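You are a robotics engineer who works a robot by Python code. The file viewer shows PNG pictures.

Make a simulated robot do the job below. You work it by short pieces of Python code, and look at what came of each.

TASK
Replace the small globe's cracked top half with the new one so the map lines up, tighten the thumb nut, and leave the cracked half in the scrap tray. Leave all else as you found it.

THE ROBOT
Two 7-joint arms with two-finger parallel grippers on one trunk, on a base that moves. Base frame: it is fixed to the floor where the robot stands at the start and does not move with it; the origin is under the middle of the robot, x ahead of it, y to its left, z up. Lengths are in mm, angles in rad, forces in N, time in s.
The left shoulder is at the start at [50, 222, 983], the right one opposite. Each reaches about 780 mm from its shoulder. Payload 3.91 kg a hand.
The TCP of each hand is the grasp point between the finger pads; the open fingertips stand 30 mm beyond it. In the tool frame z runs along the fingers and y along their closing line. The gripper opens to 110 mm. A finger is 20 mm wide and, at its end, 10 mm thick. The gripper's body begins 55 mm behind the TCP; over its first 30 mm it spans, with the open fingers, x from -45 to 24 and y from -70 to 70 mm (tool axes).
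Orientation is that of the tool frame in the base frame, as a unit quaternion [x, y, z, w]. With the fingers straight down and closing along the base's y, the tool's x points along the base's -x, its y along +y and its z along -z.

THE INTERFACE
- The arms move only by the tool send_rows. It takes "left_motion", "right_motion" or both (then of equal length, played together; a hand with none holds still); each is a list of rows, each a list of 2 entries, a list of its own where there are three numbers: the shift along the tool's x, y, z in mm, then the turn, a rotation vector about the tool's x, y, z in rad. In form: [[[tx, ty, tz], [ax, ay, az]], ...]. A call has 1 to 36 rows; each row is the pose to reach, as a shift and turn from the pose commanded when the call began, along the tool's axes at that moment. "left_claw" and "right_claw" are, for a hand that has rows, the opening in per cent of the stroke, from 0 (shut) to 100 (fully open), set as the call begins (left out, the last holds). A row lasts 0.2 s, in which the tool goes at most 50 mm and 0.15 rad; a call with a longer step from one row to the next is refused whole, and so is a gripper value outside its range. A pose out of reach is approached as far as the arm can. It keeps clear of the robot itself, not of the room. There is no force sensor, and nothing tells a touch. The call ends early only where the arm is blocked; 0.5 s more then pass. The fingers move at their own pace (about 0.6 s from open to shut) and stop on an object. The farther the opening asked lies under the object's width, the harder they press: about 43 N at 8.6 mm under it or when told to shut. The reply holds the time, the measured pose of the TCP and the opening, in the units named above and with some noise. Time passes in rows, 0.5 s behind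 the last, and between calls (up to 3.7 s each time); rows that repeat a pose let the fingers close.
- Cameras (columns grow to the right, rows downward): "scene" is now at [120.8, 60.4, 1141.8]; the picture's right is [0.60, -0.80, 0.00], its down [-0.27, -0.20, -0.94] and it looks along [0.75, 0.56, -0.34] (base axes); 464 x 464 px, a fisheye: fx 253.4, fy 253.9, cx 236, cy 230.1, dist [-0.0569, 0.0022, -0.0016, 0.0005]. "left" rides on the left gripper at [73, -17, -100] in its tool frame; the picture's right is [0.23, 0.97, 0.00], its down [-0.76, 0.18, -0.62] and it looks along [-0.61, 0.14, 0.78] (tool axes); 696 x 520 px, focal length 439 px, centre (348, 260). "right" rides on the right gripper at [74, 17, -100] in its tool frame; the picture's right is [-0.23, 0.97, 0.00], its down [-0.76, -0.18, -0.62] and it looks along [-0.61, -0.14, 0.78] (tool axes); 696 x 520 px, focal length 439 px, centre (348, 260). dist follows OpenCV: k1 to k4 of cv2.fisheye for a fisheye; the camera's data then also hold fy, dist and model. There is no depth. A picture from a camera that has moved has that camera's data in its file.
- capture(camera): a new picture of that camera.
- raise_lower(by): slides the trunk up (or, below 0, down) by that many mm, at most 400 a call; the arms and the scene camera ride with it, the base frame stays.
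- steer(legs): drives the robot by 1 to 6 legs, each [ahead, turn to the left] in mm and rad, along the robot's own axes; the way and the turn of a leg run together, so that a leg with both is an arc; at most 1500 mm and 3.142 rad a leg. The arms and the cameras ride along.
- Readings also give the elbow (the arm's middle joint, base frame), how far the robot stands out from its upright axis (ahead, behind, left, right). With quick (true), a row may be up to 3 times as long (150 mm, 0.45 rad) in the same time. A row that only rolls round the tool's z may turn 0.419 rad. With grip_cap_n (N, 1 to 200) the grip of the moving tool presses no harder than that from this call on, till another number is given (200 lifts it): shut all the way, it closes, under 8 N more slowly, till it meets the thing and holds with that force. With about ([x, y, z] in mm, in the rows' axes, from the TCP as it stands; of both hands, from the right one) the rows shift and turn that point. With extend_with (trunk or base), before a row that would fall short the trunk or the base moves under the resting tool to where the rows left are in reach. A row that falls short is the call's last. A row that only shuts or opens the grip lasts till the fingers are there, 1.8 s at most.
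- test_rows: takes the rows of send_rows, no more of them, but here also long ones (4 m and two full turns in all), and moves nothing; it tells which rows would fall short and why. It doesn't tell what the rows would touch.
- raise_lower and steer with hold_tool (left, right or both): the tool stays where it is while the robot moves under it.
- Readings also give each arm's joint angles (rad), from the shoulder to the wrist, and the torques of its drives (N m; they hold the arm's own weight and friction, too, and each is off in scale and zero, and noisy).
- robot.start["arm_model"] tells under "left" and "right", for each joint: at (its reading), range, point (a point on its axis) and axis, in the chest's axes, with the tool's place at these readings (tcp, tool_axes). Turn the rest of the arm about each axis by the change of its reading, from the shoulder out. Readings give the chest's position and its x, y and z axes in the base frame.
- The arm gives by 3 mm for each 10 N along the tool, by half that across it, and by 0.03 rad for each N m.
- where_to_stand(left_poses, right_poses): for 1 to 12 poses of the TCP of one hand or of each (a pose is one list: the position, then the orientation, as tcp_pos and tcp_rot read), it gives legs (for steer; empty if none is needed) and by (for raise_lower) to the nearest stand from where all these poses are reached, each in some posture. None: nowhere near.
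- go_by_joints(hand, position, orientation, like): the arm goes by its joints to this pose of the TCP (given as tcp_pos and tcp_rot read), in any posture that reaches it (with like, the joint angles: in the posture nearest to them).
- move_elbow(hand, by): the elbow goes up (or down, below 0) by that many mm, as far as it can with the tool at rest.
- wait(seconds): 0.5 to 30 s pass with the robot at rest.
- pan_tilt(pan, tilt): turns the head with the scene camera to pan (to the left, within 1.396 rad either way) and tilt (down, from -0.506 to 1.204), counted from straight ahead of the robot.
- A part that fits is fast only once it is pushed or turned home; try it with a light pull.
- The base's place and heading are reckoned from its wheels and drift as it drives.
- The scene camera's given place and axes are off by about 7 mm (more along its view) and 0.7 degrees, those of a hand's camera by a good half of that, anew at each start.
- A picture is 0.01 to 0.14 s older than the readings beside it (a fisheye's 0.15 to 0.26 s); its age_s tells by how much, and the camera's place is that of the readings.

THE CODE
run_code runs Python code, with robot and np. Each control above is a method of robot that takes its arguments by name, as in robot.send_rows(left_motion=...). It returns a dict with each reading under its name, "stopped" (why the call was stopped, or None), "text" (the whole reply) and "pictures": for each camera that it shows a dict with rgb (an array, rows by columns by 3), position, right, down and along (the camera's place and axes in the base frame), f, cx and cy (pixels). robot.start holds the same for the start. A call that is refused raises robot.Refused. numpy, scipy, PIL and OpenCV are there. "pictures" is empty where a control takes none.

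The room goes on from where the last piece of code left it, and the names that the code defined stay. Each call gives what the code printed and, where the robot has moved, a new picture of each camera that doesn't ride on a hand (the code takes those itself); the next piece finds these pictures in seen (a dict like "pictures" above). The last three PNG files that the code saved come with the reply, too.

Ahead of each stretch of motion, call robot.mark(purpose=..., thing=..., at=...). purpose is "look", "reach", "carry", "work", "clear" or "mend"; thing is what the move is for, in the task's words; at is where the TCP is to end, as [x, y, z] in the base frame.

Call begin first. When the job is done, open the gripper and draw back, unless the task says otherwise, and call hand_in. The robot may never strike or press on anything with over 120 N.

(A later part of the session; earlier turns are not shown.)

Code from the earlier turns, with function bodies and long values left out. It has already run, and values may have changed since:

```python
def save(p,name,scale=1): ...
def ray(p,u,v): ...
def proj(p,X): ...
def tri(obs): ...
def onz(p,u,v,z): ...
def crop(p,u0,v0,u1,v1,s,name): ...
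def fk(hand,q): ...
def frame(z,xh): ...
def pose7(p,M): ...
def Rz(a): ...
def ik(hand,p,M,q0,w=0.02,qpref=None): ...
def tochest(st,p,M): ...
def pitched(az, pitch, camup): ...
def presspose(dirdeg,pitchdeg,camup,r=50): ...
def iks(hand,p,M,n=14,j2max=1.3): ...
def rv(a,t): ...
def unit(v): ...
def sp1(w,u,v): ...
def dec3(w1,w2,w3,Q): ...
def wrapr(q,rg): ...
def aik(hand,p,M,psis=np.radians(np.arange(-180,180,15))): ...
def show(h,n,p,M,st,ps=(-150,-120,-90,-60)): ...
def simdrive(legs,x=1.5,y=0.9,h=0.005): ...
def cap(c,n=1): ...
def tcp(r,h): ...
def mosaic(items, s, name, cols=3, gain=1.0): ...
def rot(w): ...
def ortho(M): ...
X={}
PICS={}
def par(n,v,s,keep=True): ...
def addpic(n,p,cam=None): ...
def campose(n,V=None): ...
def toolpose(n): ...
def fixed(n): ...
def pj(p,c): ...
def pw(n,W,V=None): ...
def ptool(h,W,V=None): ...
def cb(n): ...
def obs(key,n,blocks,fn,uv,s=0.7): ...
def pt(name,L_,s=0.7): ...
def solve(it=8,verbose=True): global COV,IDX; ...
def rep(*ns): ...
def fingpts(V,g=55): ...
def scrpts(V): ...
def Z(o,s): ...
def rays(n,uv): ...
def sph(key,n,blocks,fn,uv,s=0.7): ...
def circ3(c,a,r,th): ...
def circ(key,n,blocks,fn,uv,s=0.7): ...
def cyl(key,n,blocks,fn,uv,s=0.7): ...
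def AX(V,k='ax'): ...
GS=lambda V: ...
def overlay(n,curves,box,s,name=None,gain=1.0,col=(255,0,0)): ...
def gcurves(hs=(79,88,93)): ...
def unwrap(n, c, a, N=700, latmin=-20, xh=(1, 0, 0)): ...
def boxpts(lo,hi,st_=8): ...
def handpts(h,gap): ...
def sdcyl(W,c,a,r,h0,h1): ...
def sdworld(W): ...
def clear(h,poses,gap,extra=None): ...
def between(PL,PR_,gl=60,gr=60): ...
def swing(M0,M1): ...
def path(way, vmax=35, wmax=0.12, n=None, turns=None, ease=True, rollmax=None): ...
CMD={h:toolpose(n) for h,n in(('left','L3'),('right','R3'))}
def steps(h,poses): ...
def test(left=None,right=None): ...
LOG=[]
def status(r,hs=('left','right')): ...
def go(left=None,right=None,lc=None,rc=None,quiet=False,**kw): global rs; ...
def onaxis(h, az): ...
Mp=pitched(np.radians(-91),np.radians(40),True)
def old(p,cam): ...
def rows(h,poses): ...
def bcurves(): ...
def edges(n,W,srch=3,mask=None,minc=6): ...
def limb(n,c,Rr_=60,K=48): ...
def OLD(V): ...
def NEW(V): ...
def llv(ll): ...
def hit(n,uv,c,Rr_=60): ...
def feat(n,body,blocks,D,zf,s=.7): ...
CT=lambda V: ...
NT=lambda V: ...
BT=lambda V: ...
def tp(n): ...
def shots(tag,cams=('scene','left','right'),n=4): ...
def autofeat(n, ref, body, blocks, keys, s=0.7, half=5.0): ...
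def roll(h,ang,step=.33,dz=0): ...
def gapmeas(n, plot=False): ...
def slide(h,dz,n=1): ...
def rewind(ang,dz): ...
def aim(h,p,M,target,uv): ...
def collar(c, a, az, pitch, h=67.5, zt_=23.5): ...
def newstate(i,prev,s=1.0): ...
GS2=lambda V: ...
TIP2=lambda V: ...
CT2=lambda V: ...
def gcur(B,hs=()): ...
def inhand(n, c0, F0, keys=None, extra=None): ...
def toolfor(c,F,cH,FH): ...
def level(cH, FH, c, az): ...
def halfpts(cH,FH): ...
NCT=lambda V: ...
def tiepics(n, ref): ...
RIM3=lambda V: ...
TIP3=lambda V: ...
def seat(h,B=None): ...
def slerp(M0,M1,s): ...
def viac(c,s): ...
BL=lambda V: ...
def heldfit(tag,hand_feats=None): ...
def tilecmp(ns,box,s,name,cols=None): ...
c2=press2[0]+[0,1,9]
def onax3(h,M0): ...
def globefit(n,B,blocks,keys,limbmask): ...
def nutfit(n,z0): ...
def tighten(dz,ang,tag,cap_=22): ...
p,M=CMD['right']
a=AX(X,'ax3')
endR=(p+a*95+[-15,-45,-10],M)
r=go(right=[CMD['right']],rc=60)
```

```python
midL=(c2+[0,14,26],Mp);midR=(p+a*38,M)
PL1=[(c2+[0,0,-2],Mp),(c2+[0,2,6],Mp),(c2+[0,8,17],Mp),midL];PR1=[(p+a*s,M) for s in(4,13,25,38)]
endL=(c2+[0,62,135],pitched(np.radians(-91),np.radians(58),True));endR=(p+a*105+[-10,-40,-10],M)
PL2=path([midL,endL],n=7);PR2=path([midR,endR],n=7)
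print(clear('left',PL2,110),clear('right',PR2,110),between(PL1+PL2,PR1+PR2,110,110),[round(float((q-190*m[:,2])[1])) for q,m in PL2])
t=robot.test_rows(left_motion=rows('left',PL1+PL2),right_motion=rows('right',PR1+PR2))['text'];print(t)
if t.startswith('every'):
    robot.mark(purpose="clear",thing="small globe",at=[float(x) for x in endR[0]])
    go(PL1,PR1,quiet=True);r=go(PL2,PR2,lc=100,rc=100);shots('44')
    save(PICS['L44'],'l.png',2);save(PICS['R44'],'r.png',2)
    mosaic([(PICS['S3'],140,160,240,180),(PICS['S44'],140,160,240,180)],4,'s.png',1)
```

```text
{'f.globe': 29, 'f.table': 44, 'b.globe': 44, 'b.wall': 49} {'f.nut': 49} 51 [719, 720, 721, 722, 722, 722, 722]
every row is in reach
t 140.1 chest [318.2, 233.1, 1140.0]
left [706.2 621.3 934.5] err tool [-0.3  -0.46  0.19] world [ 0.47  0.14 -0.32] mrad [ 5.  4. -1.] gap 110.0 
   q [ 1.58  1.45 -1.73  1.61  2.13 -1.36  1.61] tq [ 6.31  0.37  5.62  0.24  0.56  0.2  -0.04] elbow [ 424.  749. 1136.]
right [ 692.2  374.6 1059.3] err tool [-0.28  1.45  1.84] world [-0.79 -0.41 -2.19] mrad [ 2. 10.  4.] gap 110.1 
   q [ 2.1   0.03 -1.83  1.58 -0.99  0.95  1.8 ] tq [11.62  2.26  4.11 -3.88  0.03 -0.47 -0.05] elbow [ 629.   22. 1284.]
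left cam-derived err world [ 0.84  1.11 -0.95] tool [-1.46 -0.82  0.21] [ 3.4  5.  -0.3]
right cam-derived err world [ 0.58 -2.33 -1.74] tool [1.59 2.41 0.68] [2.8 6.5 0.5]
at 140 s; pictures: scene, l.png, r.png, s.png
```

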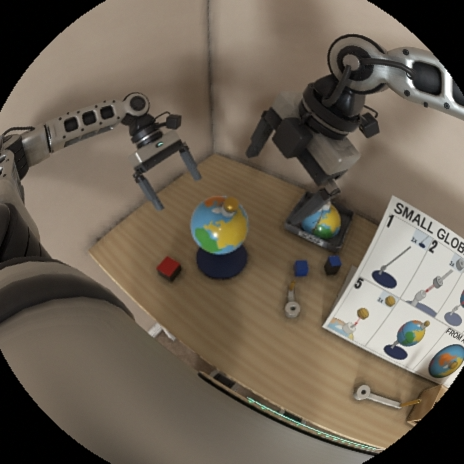

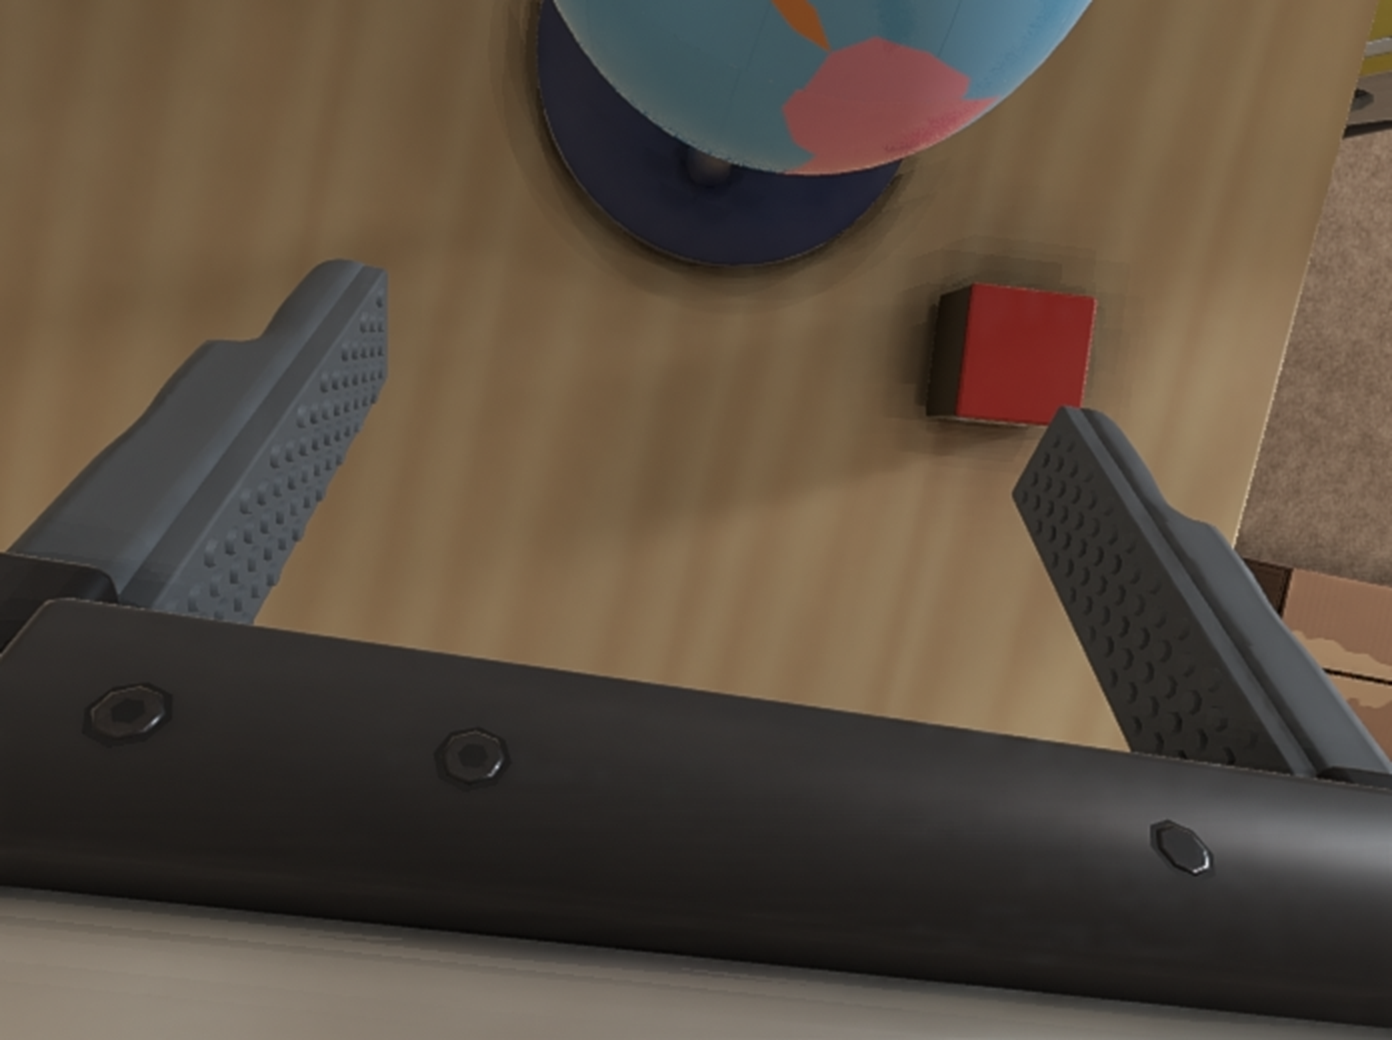

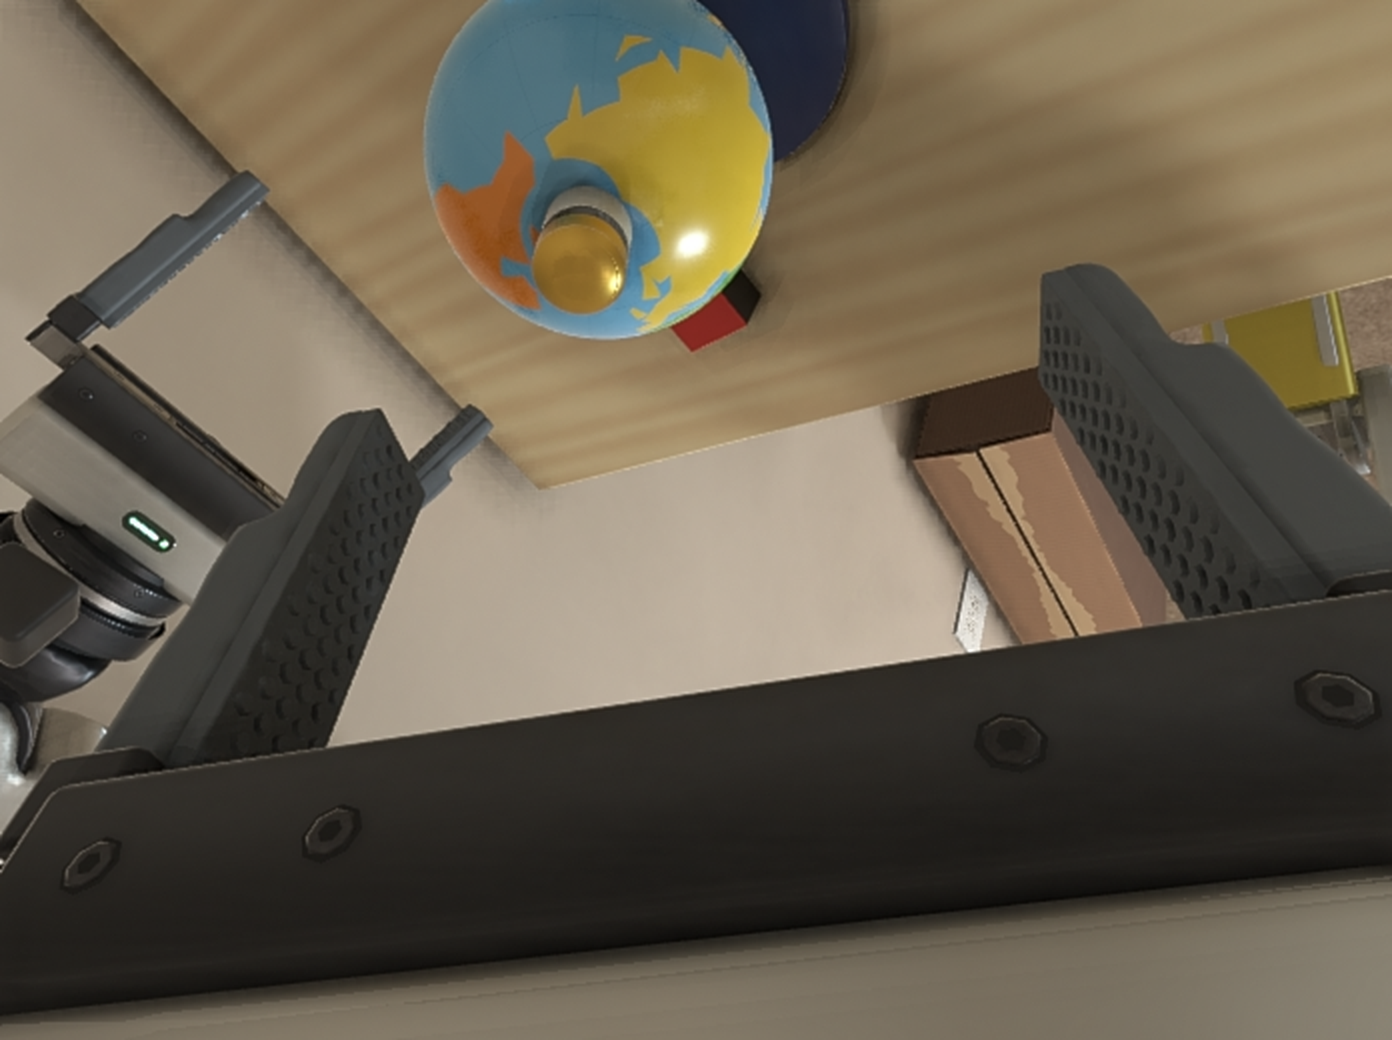

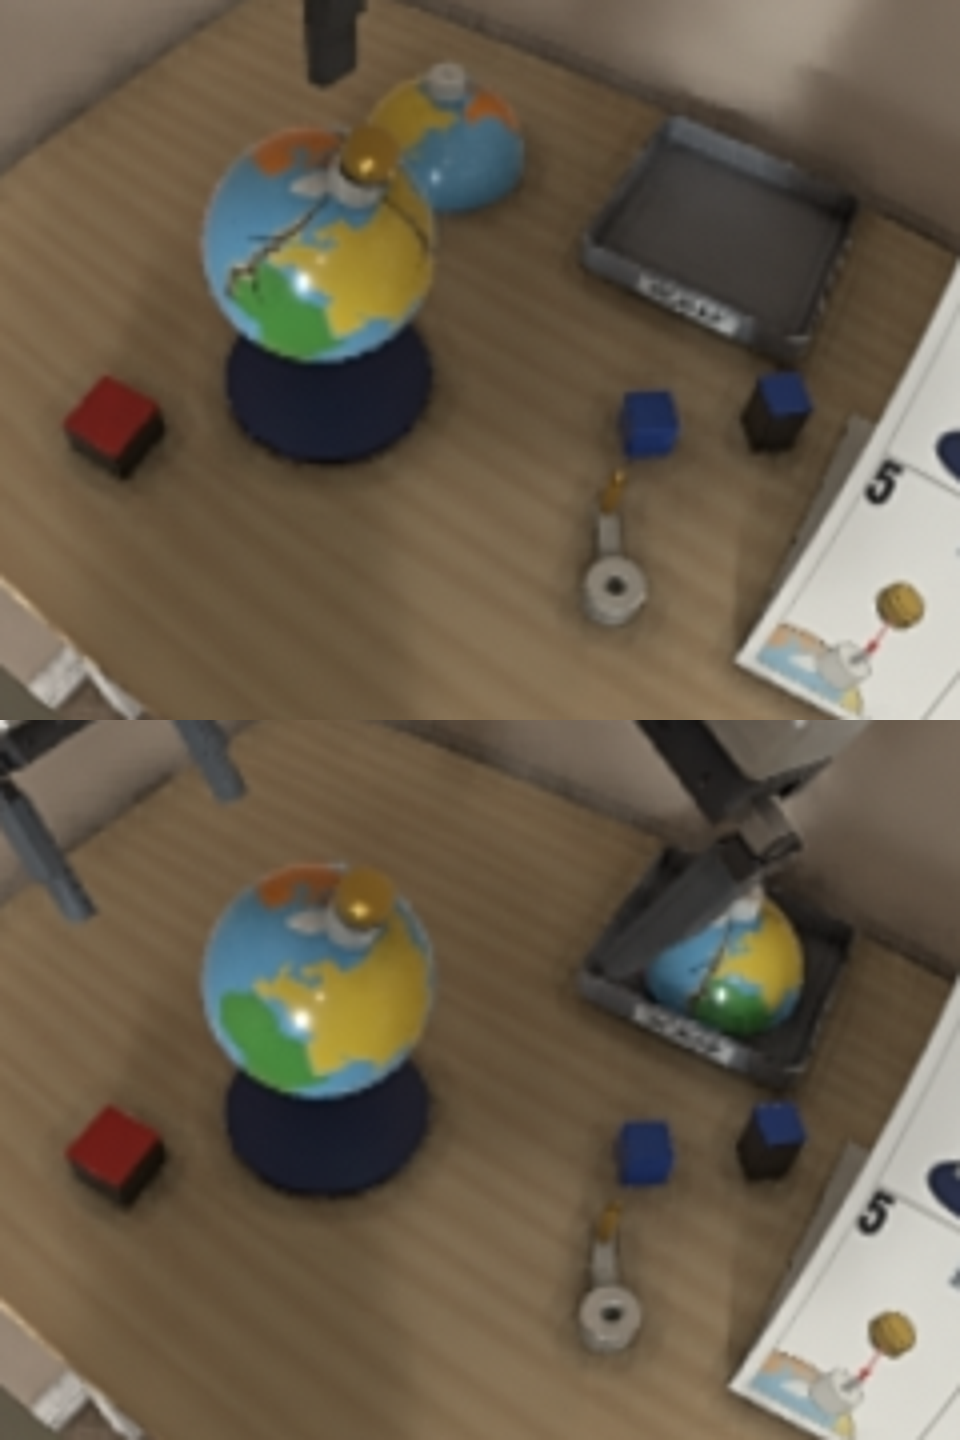

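Request:
hand_in()

```text
Handed in.
```

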